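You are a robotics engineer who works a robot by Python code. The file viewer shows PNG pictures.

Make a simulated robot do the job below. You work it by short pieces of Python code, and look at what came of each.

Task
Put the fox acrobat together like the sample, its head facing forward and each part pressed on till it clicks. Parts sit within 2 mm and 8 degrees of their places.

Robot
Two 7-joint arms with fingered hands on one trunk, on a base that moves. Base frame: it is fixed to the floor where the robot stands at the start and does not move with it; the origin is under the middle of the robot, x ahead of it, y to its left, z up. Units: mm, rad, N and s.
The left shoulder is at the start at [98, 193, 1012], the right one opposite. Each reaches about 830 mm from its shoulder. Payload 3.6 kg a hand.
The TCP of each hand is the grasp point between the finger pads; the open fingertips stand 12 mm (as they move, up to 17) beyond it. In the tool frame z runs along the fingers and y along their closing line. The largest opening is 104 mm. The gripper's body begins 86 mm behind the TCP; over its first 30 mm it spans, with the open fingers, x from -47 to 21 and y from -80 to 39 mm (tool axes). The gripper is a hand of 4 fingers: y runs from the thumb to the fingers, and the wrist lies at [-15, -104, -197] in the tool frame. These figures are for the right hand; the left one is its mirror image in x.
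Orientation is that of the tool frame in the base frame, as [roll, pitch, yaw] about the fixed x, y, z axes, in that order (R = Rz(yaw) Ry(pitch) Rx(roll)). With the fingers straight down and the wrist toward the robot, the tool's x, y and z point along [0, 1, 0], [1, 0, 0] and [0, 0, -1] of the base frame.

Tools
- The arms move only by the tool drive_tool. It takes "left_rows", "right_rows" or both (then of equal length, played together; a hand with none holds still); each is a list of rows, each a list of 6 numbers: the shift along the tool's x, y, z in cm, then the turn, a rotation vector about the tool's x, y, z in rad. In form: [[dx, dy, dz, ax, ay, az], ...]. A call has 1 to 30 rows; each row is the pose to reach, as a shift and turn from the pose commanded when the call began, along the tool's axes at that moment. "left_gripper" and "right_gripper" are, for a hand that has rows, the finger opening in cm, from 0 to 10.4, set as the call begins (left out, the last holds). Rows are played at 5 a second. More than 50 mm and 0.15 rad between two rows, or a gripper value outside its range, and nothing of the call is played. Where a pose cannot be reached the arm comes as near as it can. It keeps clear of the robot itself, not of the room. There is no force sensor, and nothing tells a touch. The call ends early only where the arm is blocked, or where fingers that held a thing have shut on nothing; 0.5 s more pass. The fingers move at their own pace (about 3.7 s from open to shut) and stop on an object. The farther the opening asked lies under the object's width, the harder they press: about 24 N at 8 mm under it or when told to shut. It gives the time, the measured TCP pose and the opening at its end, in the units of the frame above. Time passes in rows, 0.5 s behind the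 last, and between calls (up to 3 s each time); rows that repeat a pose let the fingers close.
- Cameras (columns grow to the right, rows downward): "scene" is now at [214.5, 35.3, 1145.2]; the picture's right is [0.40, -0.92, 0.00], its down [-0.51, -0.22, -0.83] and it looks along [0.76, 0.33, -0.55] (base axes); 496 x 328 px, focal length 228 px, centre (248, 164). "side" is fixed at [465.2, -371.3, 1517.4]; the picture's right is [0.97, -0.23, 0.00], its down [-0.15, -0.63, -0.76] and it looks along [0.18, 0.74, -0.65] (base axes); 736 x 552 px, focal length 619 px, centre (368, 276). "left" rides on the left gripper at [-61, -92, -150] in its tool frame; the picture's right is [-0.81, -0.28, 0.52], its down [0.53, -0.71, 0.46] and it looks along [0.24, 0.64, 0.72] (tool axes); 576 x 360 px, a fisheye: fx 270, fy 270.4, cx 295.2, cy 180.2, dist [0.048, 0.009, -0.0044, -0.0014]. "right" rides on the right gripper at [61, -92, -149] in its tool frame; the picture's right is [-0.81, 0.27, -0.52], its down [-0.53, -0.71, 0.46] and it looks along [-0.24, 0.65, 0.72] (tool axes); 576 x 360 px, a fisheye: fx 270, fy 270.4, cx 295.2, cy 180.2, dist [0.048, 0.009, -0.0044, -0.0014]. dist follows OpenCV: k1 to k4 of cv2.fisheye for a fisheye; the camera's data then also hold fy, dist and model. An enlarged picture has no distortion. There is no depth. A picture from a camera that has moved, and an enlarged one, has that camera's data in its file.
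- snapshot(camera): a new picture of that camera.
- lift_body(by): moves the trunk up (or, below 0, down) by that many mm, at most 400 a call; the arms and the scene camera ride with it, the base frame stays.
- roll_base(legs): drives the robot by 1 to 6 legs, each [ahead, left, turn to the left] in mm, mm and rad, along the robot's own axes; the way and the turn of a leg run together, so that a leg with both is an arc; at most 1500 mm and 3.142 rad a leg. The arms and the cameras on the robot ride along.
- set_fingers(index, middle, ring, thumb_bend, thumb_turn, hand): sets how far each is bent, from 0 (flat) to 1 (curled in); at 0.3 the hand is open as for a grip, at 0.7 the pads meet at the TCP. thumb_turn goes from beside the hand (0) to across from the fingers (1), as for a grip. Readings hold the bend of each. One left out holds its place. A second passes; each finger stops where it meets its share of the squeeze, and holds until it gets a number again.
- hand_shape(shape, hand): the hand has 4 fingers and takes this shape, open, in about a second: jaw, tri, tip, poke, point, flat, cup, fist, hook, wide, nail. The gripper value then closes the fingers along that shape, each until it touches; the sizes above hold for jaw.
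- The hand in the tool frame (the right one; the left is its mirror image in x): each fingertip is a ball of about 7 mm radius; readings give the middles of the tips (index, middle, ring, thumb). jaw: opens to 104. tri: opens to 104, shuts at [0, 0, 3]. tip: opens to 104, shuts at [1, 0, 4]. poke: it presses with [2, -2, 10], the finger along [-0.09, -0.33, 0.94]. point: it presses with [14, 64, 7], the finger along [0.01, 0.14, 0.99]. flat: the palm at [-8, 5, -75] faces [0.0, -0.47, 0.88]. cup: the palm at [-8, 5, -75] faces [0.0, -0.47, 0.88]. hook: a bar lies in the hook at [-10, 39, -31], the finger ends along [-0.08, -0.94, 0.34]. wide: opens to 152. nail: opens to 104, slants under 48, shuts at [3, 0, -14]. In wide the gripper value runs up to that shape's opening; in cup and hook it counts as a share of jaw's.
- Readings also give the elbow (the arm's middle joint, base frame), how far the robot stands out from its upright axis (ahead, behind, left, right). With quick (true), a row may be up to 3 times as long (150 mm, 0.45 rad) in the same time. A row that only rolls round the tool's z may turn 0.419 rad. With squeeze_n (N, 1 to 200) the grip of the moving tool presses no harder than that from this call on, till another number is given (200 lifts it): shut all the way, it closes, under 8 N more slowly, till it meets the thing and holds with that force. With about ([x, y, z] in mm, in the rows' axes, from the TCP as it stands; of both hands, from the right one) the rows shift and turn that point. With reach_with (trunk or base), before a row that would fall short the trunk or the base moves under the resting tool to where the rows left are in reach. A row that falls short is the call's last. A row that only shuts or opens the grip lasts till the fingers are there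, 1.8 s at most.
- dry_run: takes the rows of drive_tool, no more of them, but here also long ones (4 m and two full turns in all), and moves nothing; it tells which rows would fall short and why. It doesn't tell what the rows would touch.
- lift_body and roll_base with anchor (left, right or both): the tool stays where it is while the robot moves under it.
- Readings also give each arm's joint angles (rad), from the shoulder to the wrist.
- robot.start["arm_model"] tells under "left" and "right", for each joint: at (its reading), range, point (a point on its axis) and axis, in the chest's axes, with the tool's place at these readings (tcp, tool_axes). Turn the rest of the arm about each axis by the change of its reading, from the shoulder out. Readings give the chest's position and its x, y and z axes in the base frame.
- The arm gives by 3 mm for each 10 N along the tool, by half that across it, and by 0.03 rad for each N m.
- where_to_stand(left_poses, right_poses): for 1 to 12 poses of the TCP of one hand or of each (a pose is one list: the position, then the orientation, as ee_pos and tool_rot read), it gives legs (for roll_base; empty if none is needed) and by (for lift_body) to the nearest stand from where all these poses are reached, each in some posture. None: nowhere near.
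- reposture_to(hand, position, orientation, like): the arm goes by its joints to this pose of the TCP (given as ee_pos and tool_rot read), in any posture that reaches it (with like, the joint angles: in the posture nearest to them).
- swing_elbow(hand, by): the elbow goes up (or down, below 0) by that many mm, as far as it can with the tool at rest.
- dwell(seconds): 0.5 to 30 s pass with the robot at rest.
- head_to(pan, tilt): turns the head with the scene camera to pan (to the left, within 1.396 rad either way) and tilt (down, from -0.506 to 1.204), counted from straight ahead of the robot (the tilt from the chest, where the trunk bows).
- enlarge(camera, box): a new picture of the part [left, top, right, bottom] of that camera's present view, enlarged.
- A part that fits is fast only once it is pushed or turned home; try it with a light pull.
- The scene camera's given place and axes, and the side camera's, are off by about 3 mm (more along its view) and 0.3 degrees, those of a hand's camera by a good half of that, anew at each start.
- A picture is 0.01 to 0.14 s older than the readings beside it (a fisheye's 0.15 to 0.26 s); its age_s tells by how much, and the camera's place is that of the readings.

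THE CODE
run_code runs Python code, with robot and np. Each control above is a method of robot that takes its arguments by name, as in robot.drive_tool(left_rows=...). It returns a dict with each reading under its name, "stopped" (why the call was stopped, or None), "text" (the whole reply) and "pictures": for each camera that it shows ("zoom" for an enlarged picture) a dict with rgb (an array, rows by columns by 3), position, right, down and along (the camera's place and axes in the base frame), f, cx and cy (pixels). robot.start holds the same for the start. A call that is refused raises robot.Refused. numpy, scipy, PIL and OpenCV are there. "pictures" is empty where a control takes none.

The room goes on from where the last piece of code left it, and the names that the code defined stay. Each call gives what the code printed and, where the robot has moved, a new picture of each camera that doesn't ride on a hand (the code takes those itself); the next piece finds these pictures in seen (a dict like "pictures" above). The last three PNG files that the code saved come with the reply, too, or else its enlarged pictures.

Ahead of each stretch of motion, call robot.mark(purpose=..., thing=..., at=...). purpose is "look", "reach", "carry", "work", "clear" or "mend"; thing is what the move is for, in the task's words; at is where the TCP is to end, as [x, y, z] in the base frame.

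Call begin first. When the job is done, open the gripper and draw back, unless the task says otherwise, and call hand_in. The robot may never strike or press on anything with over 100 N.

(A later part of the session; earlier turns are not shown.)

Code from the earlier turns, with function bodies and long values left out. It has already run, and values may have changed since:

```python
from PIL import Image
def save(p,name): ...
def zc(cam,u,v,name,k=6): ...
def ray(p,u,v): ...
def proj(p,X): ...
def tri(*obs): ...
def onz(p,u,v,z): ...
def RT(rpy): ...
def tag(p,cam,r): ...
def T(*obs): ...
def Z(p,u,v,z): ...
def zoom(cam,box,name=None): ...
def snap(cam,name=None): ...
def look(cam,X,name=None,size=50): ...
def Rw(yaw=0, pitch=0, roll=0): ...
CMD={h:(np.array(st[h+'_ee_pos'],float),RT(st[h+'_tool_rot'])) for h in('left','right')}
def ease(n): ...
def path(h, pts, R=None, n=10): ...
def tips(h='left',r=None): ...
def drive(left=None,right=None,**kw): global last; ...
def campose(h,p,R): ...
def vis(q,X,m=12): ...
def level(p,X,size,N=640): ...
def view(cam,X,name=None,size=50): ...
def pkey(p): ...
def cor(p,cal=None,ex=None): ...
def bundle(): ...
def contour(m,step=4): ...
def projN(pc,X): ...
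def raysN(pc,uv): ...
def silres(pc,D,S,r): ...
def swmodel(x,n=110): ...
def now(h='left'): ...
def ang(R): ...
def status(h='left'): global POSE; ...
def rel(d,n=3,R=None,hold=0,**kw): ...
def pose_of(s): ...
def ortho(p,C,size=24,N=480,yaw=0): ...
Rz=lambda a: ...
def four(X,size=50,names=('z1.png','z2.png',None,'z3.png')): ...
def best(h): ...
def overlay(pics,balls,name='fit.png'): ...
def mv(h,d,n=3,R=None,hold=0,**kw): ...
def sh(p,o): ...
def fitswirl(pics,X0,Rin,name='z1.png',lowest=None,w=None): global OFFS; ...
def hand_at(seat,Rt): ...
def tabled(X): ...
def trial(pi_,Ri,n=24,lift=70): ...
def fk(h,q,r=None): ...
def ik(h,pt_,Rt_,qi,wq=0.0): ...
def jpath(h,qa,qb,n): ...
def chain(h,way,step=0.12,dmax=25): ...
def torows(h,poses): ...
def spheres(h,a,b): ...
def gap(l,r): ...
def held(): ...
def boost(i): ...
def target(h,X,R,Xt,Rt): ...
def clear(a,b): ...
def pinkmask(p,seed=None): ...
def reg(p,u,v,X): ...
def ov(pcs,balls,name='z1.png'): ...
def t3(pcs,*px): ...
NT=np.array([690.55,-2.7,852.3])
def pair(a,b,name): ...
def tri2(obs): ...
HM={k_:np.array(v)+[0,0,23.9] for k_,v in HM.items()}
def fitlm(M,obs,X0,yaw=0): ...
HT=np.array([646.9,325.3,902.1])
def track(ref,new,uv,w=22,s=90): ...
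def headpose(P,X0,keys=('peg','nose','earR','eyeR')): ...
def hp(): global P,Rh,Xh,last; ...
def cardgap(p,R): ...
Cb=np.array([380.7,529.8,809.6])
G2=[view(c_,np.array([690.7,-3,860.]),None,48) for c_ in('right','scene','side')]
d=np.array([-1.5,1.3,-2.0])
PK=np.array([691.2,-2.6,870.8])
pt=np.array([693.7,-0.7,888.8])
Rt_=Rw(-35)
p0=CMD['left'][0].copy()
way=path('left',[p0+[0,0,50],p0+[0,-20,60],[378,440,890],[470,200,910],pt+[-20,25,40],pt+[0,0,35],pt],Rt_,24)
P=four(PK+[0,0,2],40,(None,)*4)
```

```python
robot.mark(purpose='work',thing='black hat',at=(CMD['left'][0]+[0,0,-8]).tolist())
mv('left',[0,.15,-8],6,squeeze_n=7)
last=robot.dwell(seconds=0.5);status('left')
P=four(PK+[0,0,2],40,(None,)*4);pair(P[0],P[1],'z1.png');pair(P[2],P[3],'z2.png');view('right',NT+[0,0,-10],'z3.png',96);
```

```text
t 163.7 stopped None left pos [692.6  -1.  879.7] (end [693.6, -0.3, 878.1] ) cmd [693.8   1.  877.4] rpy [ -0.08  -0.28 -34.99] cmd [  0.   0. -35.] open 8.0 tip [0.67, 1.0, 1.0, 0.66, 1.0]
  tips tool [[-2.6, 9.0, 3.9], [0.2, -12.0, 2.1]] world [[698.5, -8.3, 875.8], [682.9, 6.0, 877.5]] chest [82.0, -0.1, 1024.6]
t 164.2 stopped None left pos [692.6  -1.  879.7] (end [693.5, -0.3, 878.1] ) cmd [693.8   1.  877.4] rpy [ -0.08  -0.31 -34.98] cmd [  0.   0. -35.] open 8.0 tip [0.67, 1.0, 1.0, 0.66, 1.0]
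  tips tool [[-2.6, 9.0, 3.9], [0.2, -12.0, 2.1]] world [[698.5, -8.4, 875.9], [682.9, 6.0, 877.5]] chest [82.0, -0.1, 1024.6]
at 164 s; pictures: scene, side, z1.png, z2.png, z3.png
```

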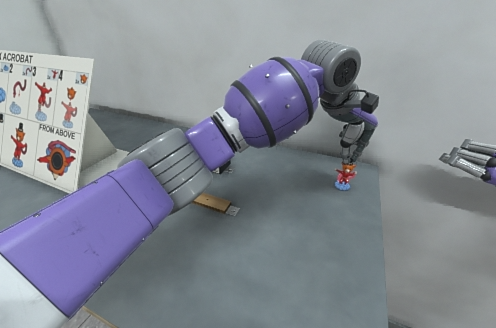

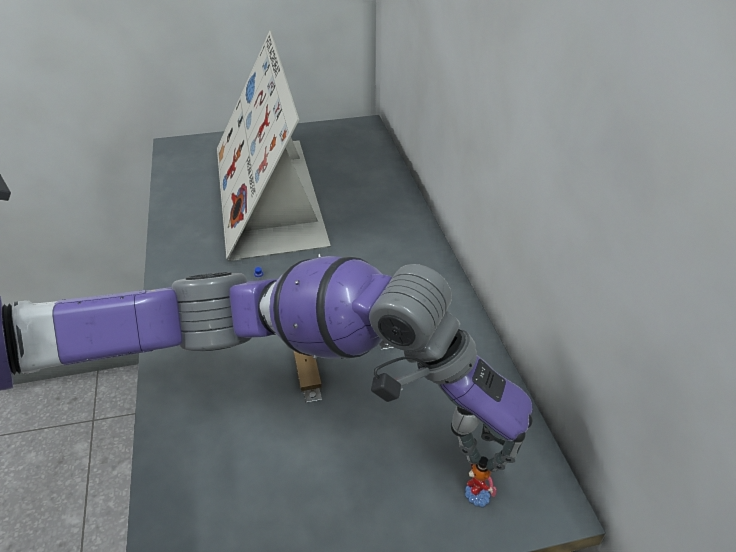

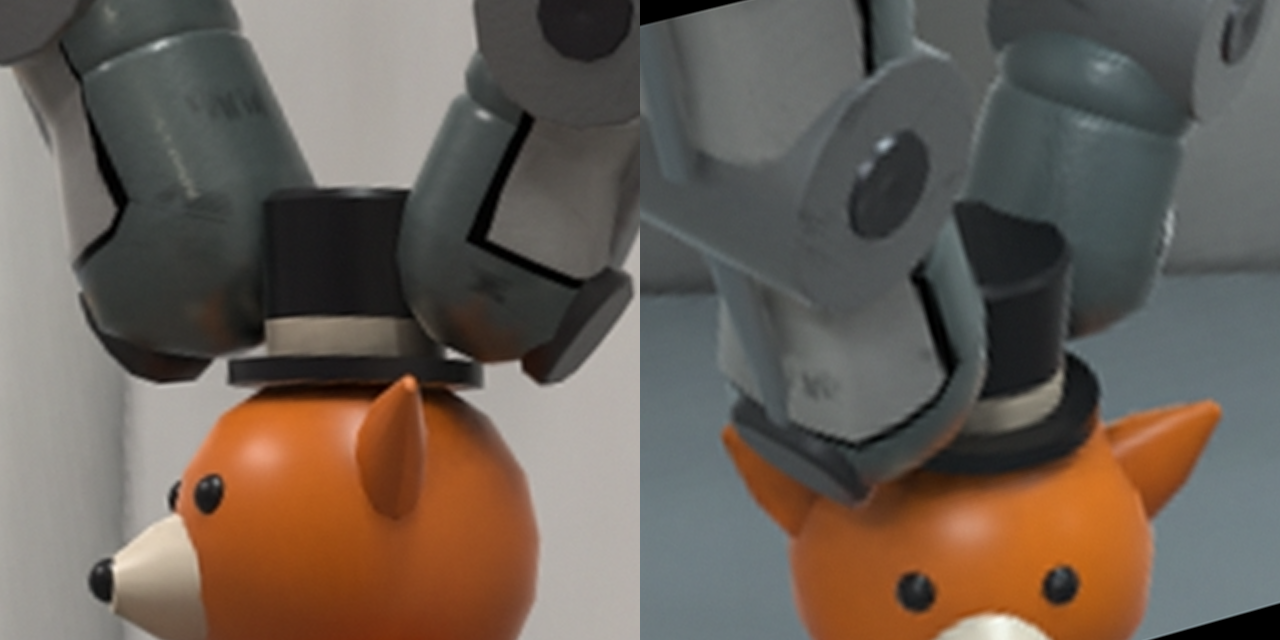

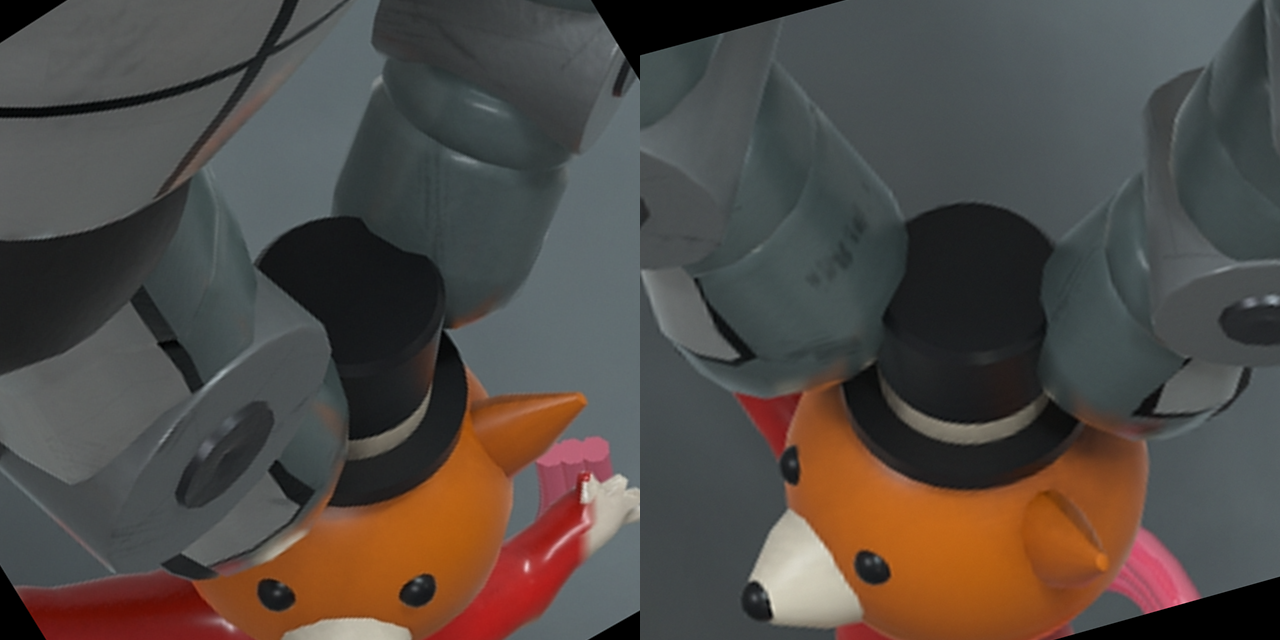

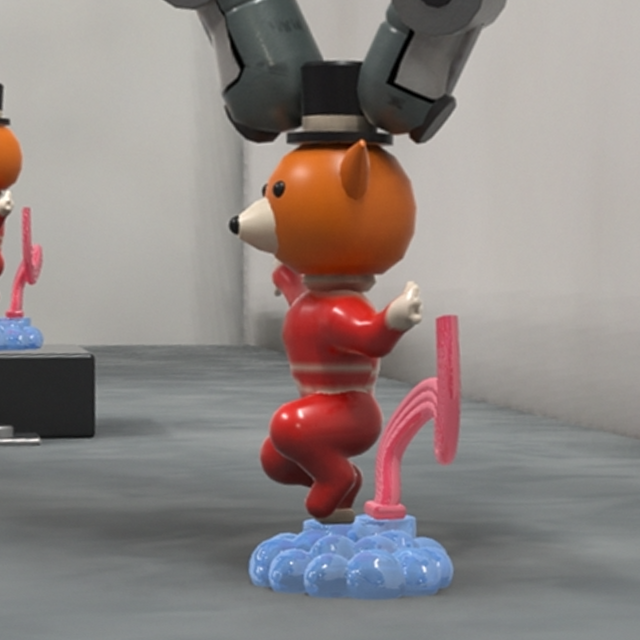

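```python
robot.mark(purpose='work',thing='black hat',at=(CMD['left'][0]+[0,0,5.5]).tolist())
mv('left',[0,0,5.5],4,squeeze_n=5)
last=robot.dwell(seconds=0.5)
view('right',NT+[0,0,-10],'z1.png',96);view('scene',NT+[0,0,-10],'z2.png',96);
```

```text
t 165.4 stopped None left pos [693.9   1.9 883.8] (end [694.6, 0.0, 882.9] ) cmd [693.8   1.  882.9] rpy [  0.01  -0.24 -34.87] cmd [  0.   0. -35.] open 9.0 tip [0.67, 1.0, 1.0, 0.65, 1.0]
  tips tool [[-1.2, 10.2, 4.0], [-0.8, -12.9, 2.3]] world [[701.6, -5.0, 879.8], [682.8, 8.6, 881.4]] chest [82.3, -0.1, 1024.4]
at 166 s; pictures: scene, side, z1.png, z2.png
```

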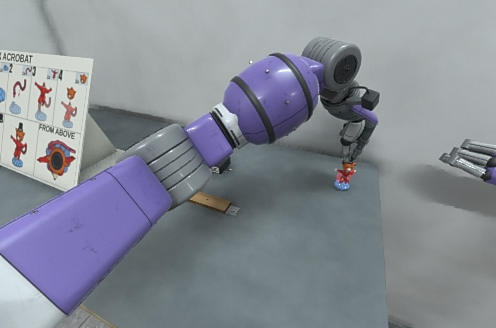

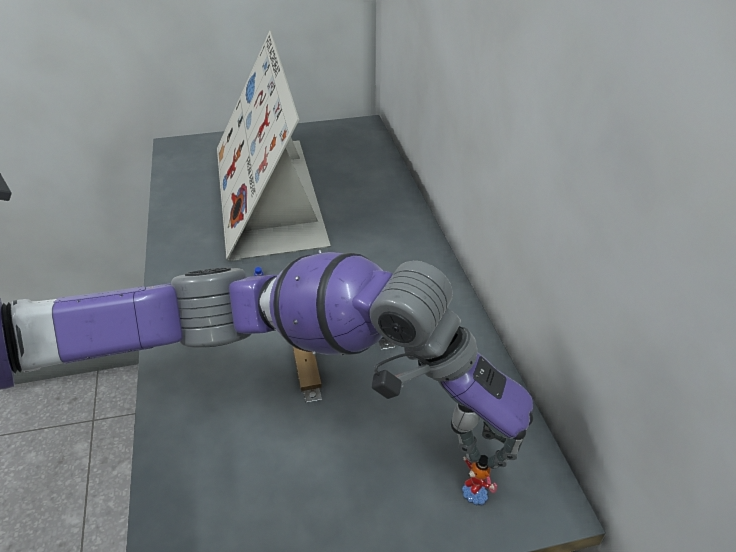

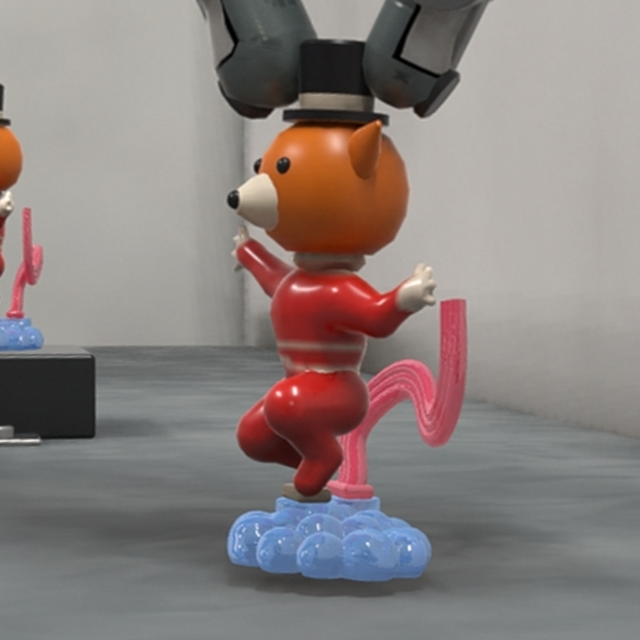

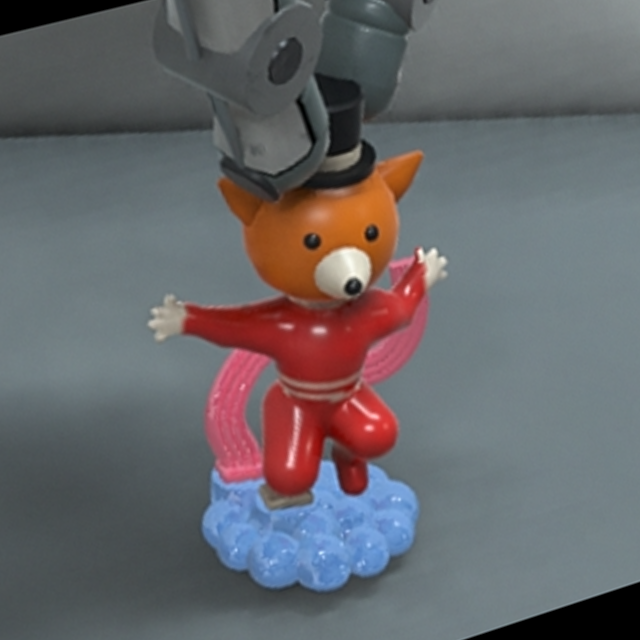

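```python
P=four(PK+[0,0,-6],48,(None,)*4);pair(P[0],P[1],'z1.png');pair(P[2],P[3],'z2.png')
```

```text
at 166 s; pictures: z1.png, z2.png
```

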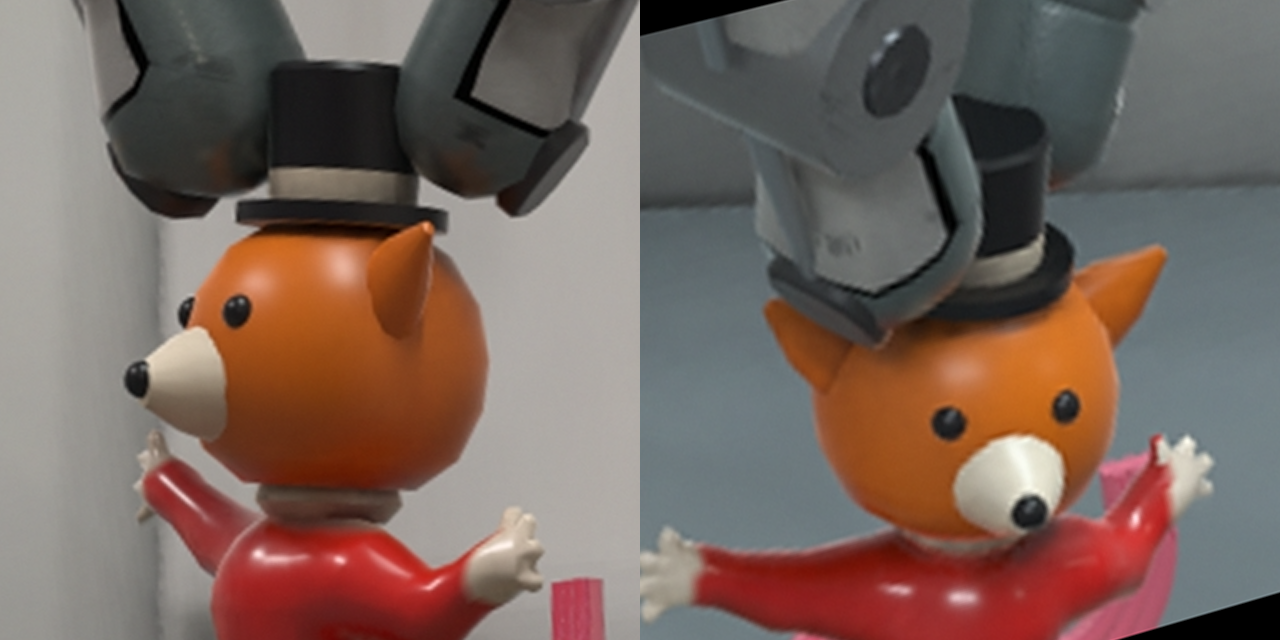

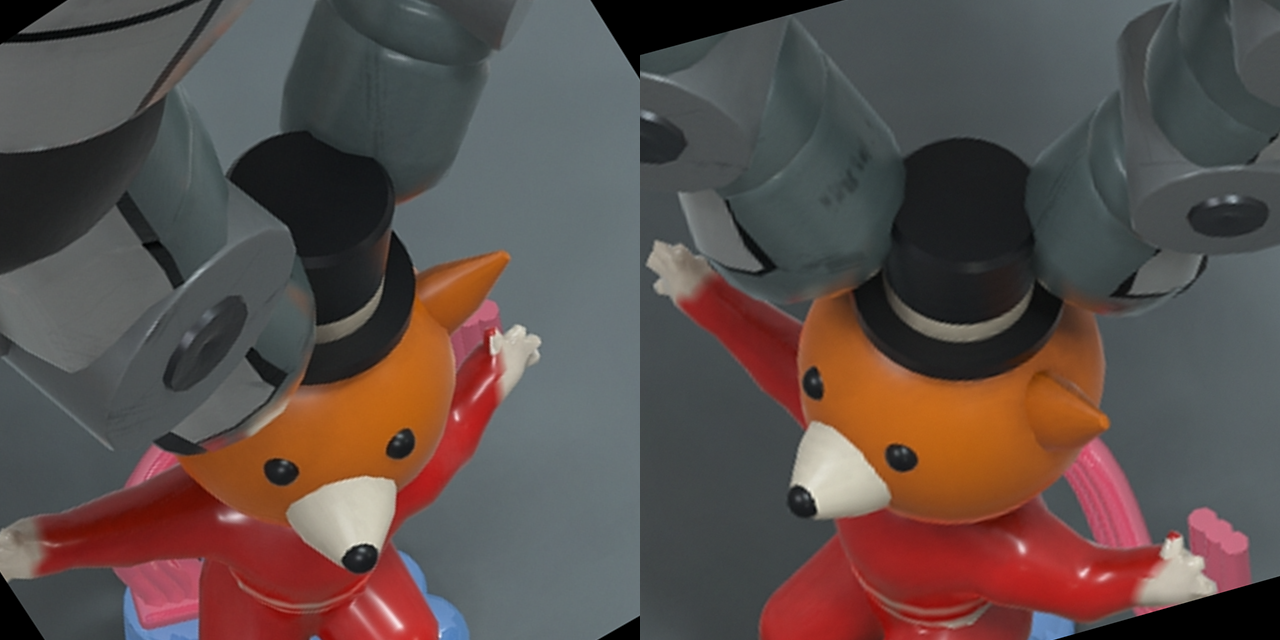

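```python
ns=T((P[1],389,511),(P[3],162,501))[0]
Rr=reg(P[0],137,380,ns)
Xh,Rh=fitlm(HM,[(Rr,dict(nose=(137,380),earR=(430,222),eyeR=(236,311))),(cor(P[1]),dict(nose=(389,511),earR=(524,247),earL=(127,304),eyeR=(426,406),eyeL=(308,423))),(cor(P[3]),dict(nose=(162,501),earR=(467,424),eyeR=(261,457),eyeL=(173,383)))],NT,12)
pt,Rt_=target('left',Xh,Rh,[691,-2.5,846.7],Rz(1))
print(pt,ang(Rt_),CMD['left'][0])
assert -5<pt[2]-CMD['left'][0][2]<-2
robot.mark(purpose='carry',thing='finished fox acrobat',at=pt.tolist())
drive(left=path('left',[pt+[0,0,3],pt+[0,0,2.5],pt],Rt_,5))
last=robot.dwell(seconds=0.5)
view('right',NT+[0,0,-10],'z1.png',96);view('scene',NT+[0,0,-10],'z2.png',96);
```

```text
pose [690.13  -2.63 850.08   1.33   2.22  13.16] rms 0.12 max 0.38
[694.0599189    0.97236071 879.59320595] [  0.76  -2.47 -47.15] [693.8    0.95 882.9 ]
t 167.5 stopped None left pos [693.    0.8 880.6] (end [692.7, 1.2, 878.9] ) cmd [694.1   1.  879.6] rpy [  0.57  -2.57 -46.95] cmd [  0.76  -2.47 -47.15] open 7.3 tip [0.67, 1.0, 1.0, 0.66, 1.0]
  tips tool [[-1.2, 10.2, 4.0], [-0.4, -12.6, 3.0]] world [[699.3, -7.6, 877.0], [684.3, 9.6, 877.0]] chest [82.2, -0.1, 1024.4]
at 168 s; pictures: scene, side, z1.png, z2.png
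```

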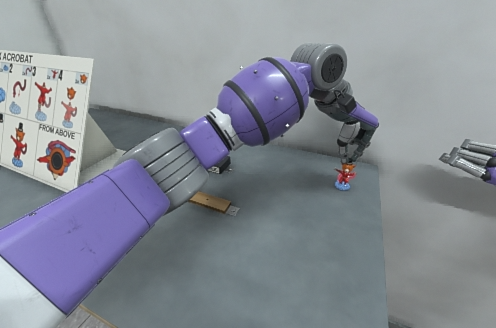

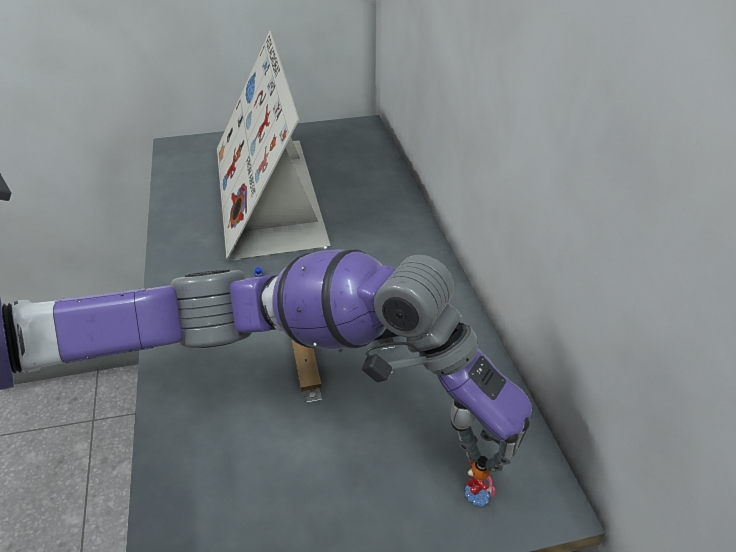

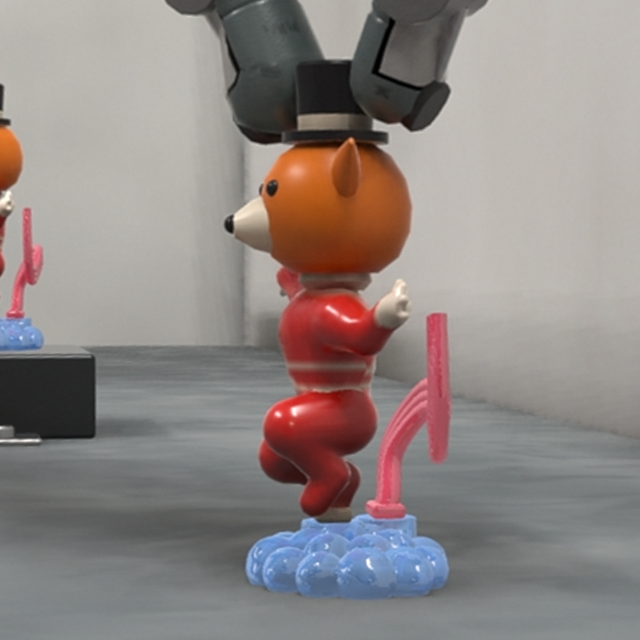

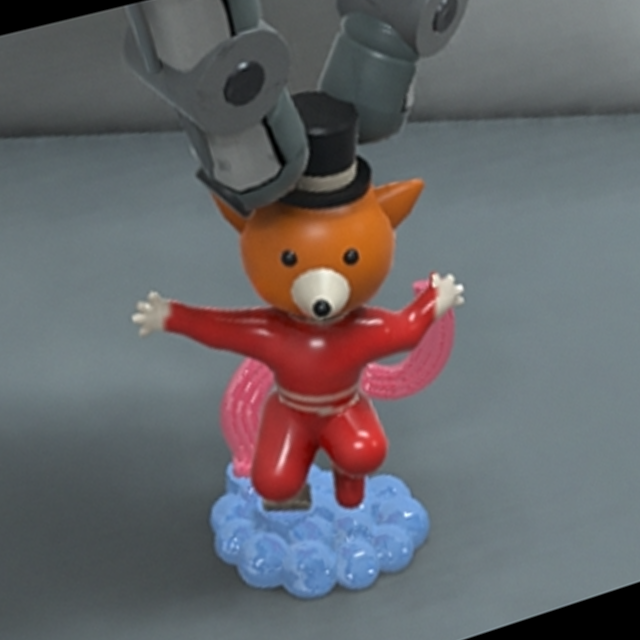

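```python
p0=CMD['left'][0].copy();Rc=CMD['left'][1];pe=np.array([600,110,960.])
robot.mark(purpose='clear',thing='finished fox acrobat',at=pe.tolist())
drive(left=[(p0,Rc),(p0,Rc),(p0+[0,0,2],Rc),(p0+[0,0,10],Rc)],left_gripper=4.0)
wl=path('left',[p0+[0,0,55],p0+[-20,25,75],pe],Rw(-30),9)
wr=path('right',[CMD['right'][0]+[-30,-30,0]],None,9)
print(robot.dry_run(left_rows=torows('left',wl),right_rows=torows('right',wr))['text'][:120])
drive(left=wl,right=wr,right_gripper=4.0)
last=robot.dwell(seconds=1.0)
E=[view(c_,np.array([691,-3,840.]),None,96) for c_ in('right','scene','side')]
Image.fromarray(np.hstack([g['rgb'] for g in E])).save('z1.png')
E2=[view(c_,np.array([647,325.3,863.]),None,96) for c_ in('right','scene','side')]
Image.fromarray(np.hstack([g['rgb'] for g in E2])).save('z2.png')
```

```text
t 170.6 stopped None left pos [692.2   1.  890.9] (end [692.1, 1.5, 889.0] ) cmd [694.1   1.  889.6] rpy [  0.59  -2.53 -46.9 ] cmd [  0.76  -2.47 -47.15] open 37.9 tip [0.54, 0.93, 0.95, 0.55, 1.0]
  tips tool [[-0.2, 26.9, 4.5], [0.0, -28.1, 2.9]] world [[710.6, -18.9, 887.6], [673.2, 21.4, 886.8]] chest [82.2, -0.1, 1024.4]
every row is in reach
left fingertips at the last pose, as now bent (base frame): [[624.0, 96.0, 955.0], [601.0, 120.0, 
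t 172.7 stopped None left pos [600.7 111.7 959.5] (end [600.5, 111.2, 960.0] ) cmd [600. 110. 960.] rpy [  0.23   0.08 -29.93] cmd [  0.   0. -30.] open 37.9 tip [0.54, 0.93, 0.95, 0.55, 1.0]
  tips tool [[-0.2, 26.9, 4.5], [0.0, -28.1, 2.9]] world [[623.9, 98.2, 955.0], [576.3, 125.8, 956.7]] chest [82.2, -0.1, 1024.4]
t 172.7 stopped None right pos [ 680.4 -190.3  911.2] (end [678.4, -190.6, 912.9] ) cmd [ 677.2 -190.4  912.4] rpy [-76.98 -24.76 129.86] cmd [-77. -25. 130.] open 40.5 nail [0.65, 0.93, 0.95, 0.43, 1.0]
  tips tool [[0.3, 26.1, -13.3], [1.2, -28.1, -15.8]] world [[655.9, -181.3, 924.6], [685.4, -220.7, 901.6]] chest [82.2, -0.1, 1024.4]
at 174 s; pictures: scene, side, z1.png, z2.png
```

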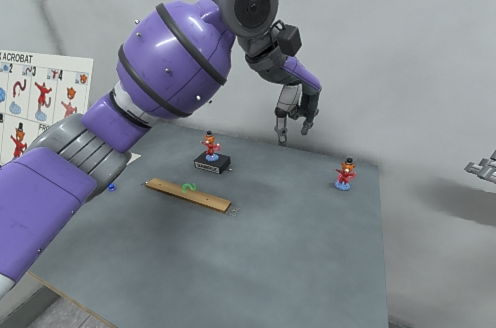

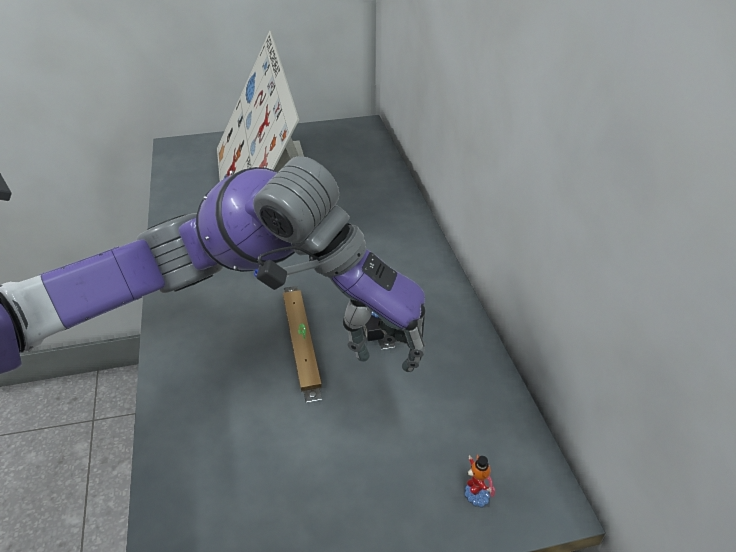

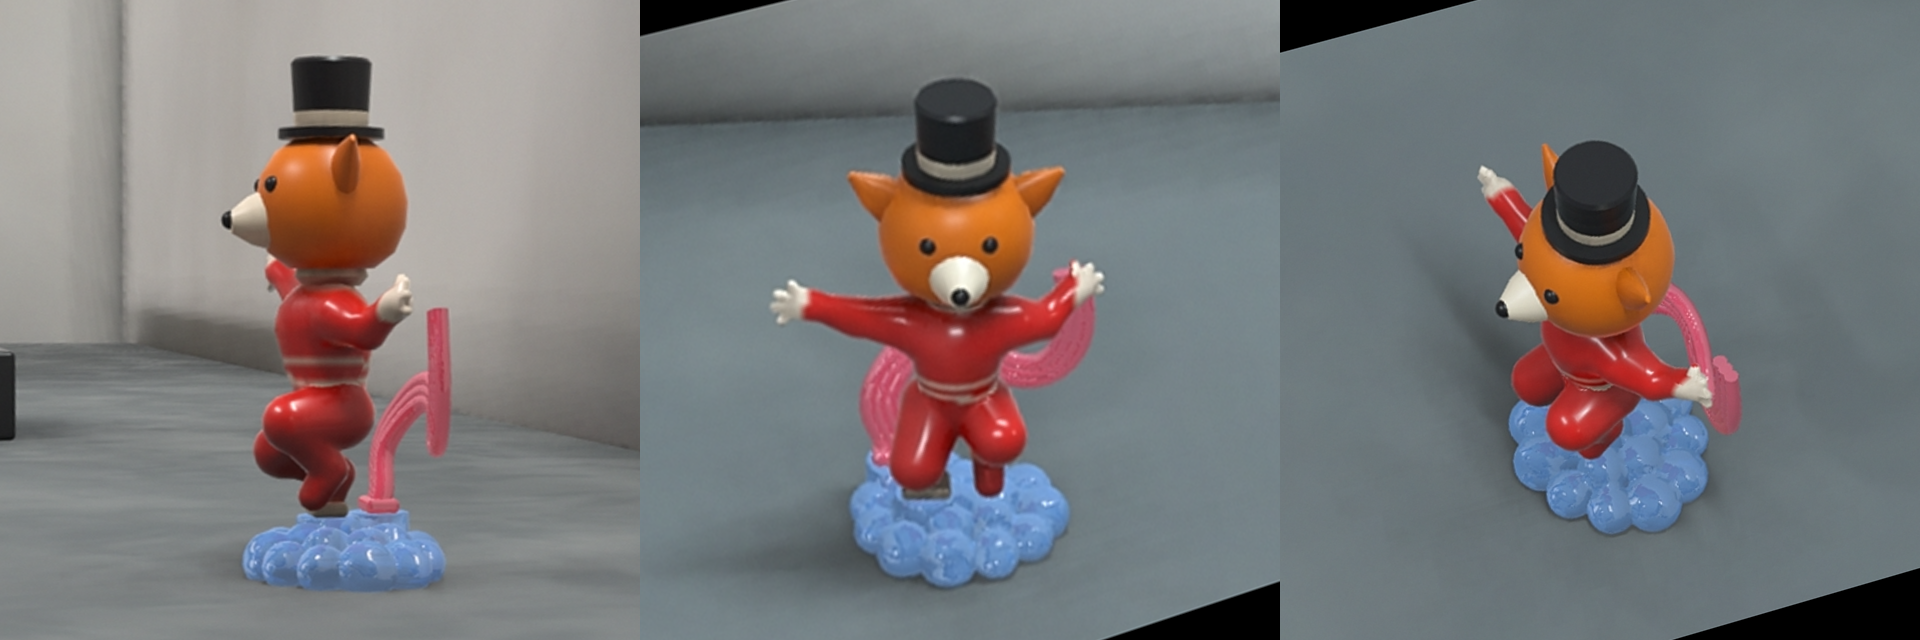

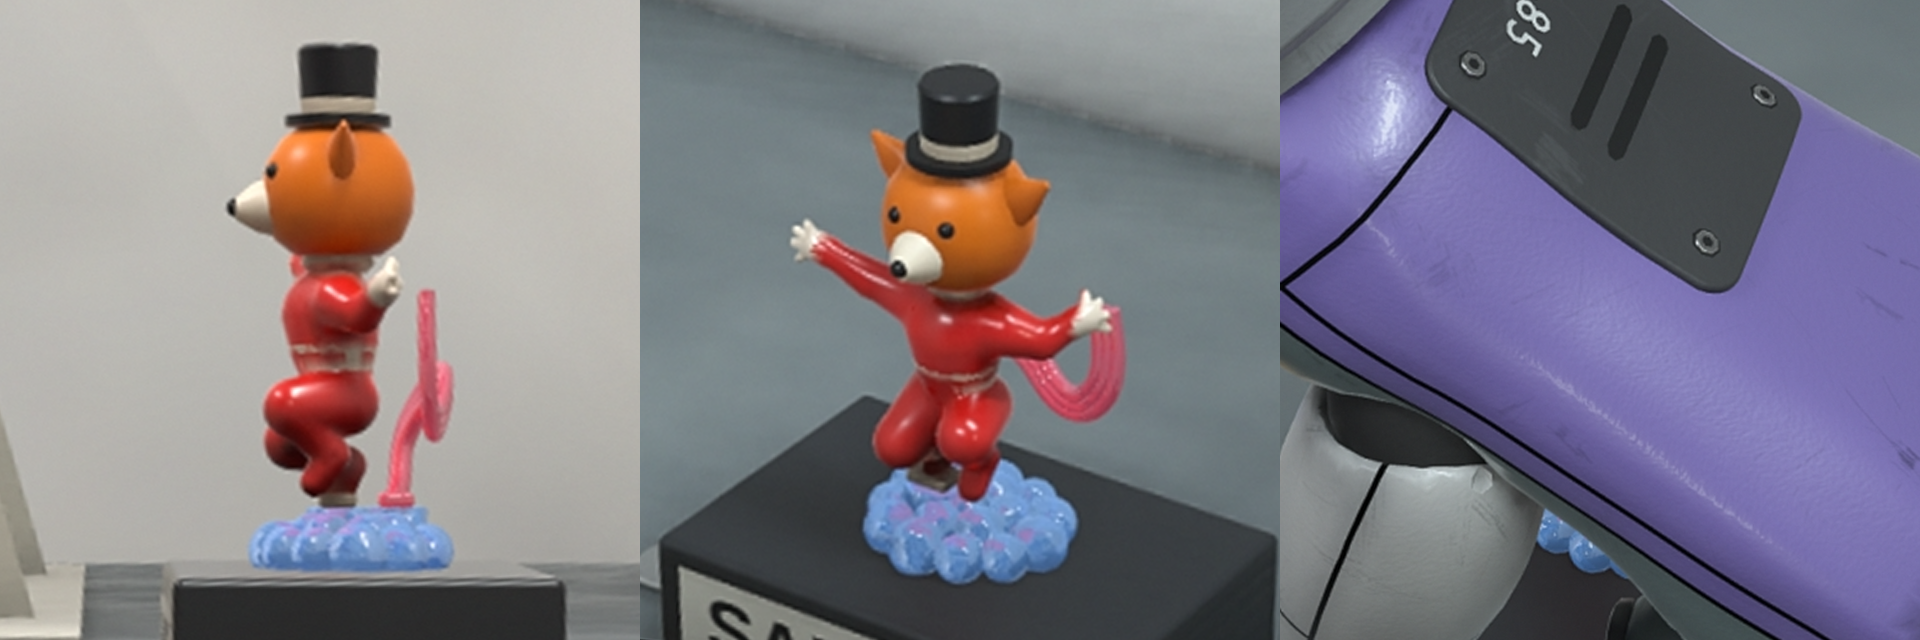

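```python
ht=T((E[1],316,101),(E[2],316,176))[0];print('hat top',ht,'height',ht[2]-800.4,'sample',902.1-823.4)
A_=[reg(E[0],331,59,ht),reg(E[1],316,101,ht),reg(E[2],316,176,ht)]
B_=[reg(E2[0],338.5,46,HT),reg(E2[1],319,83,HT)]
D={}
for nm,a,b in(('nose',[(227,219),(320,297),(222,309)],[(231,207),(258,269)]),('earR',[(353,134),(424,168),(368,304)],[(345,119),(410,181)]),('thumb',[(401,275),(435,261),(418,367)],[(392,258),(448,291)]),('tail',[(438,309),(432,272),(446,368)],[(426,291),(466,305)])):
    x=t3(A_,*a)[0]-ht;y=t3(B_,*b)[0]-HT;D[nm]=(x,y)
yw=np.mean([np.degrees(np.arctan2(x[1],x[0])-np.arctan2(y[1],y[0])) for x,y in(D['thumb'],D['tail'])]);print('body heading vs sample',yw)
for nm,(x,y) in D.items(): print(nm,(x@Rz(yw)).round(1),y.round(1),(x@Rz(yw)-y).round(1))
view('right',np.array([697,0,812.]),'z1.png',26);
```

```text
hat top [690.8  -2.4 877.8] height 77.39999999999998 sample 78.70000000000005
body heading vs sample -2.162725829628603
nose [-15.7   0.3 -23.8] [-15.9   0.2 -24. ] [0.2 0.1 0.2]
earR [ -0.2 -15.9 -11.9] [  0.1 -15.7 -11.8] [-0.3 -0.2 -0.1]
thumb [  6.7 -18.2 -32.1] [  6.9 -18.2 -32.2] [-0.2  0.   0.1]
tail [ 12.  -18.  -37.1] [ 11.9 -18.2 -36.9] [ 0.1  0.2 -0.2]
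at 174 s; pictures: z1.png
```

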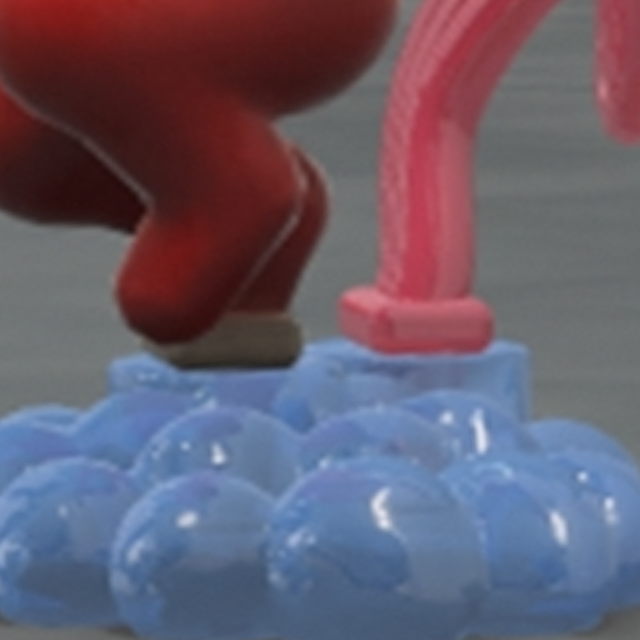

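Request:
hand_in()

```text
Handed in.
```

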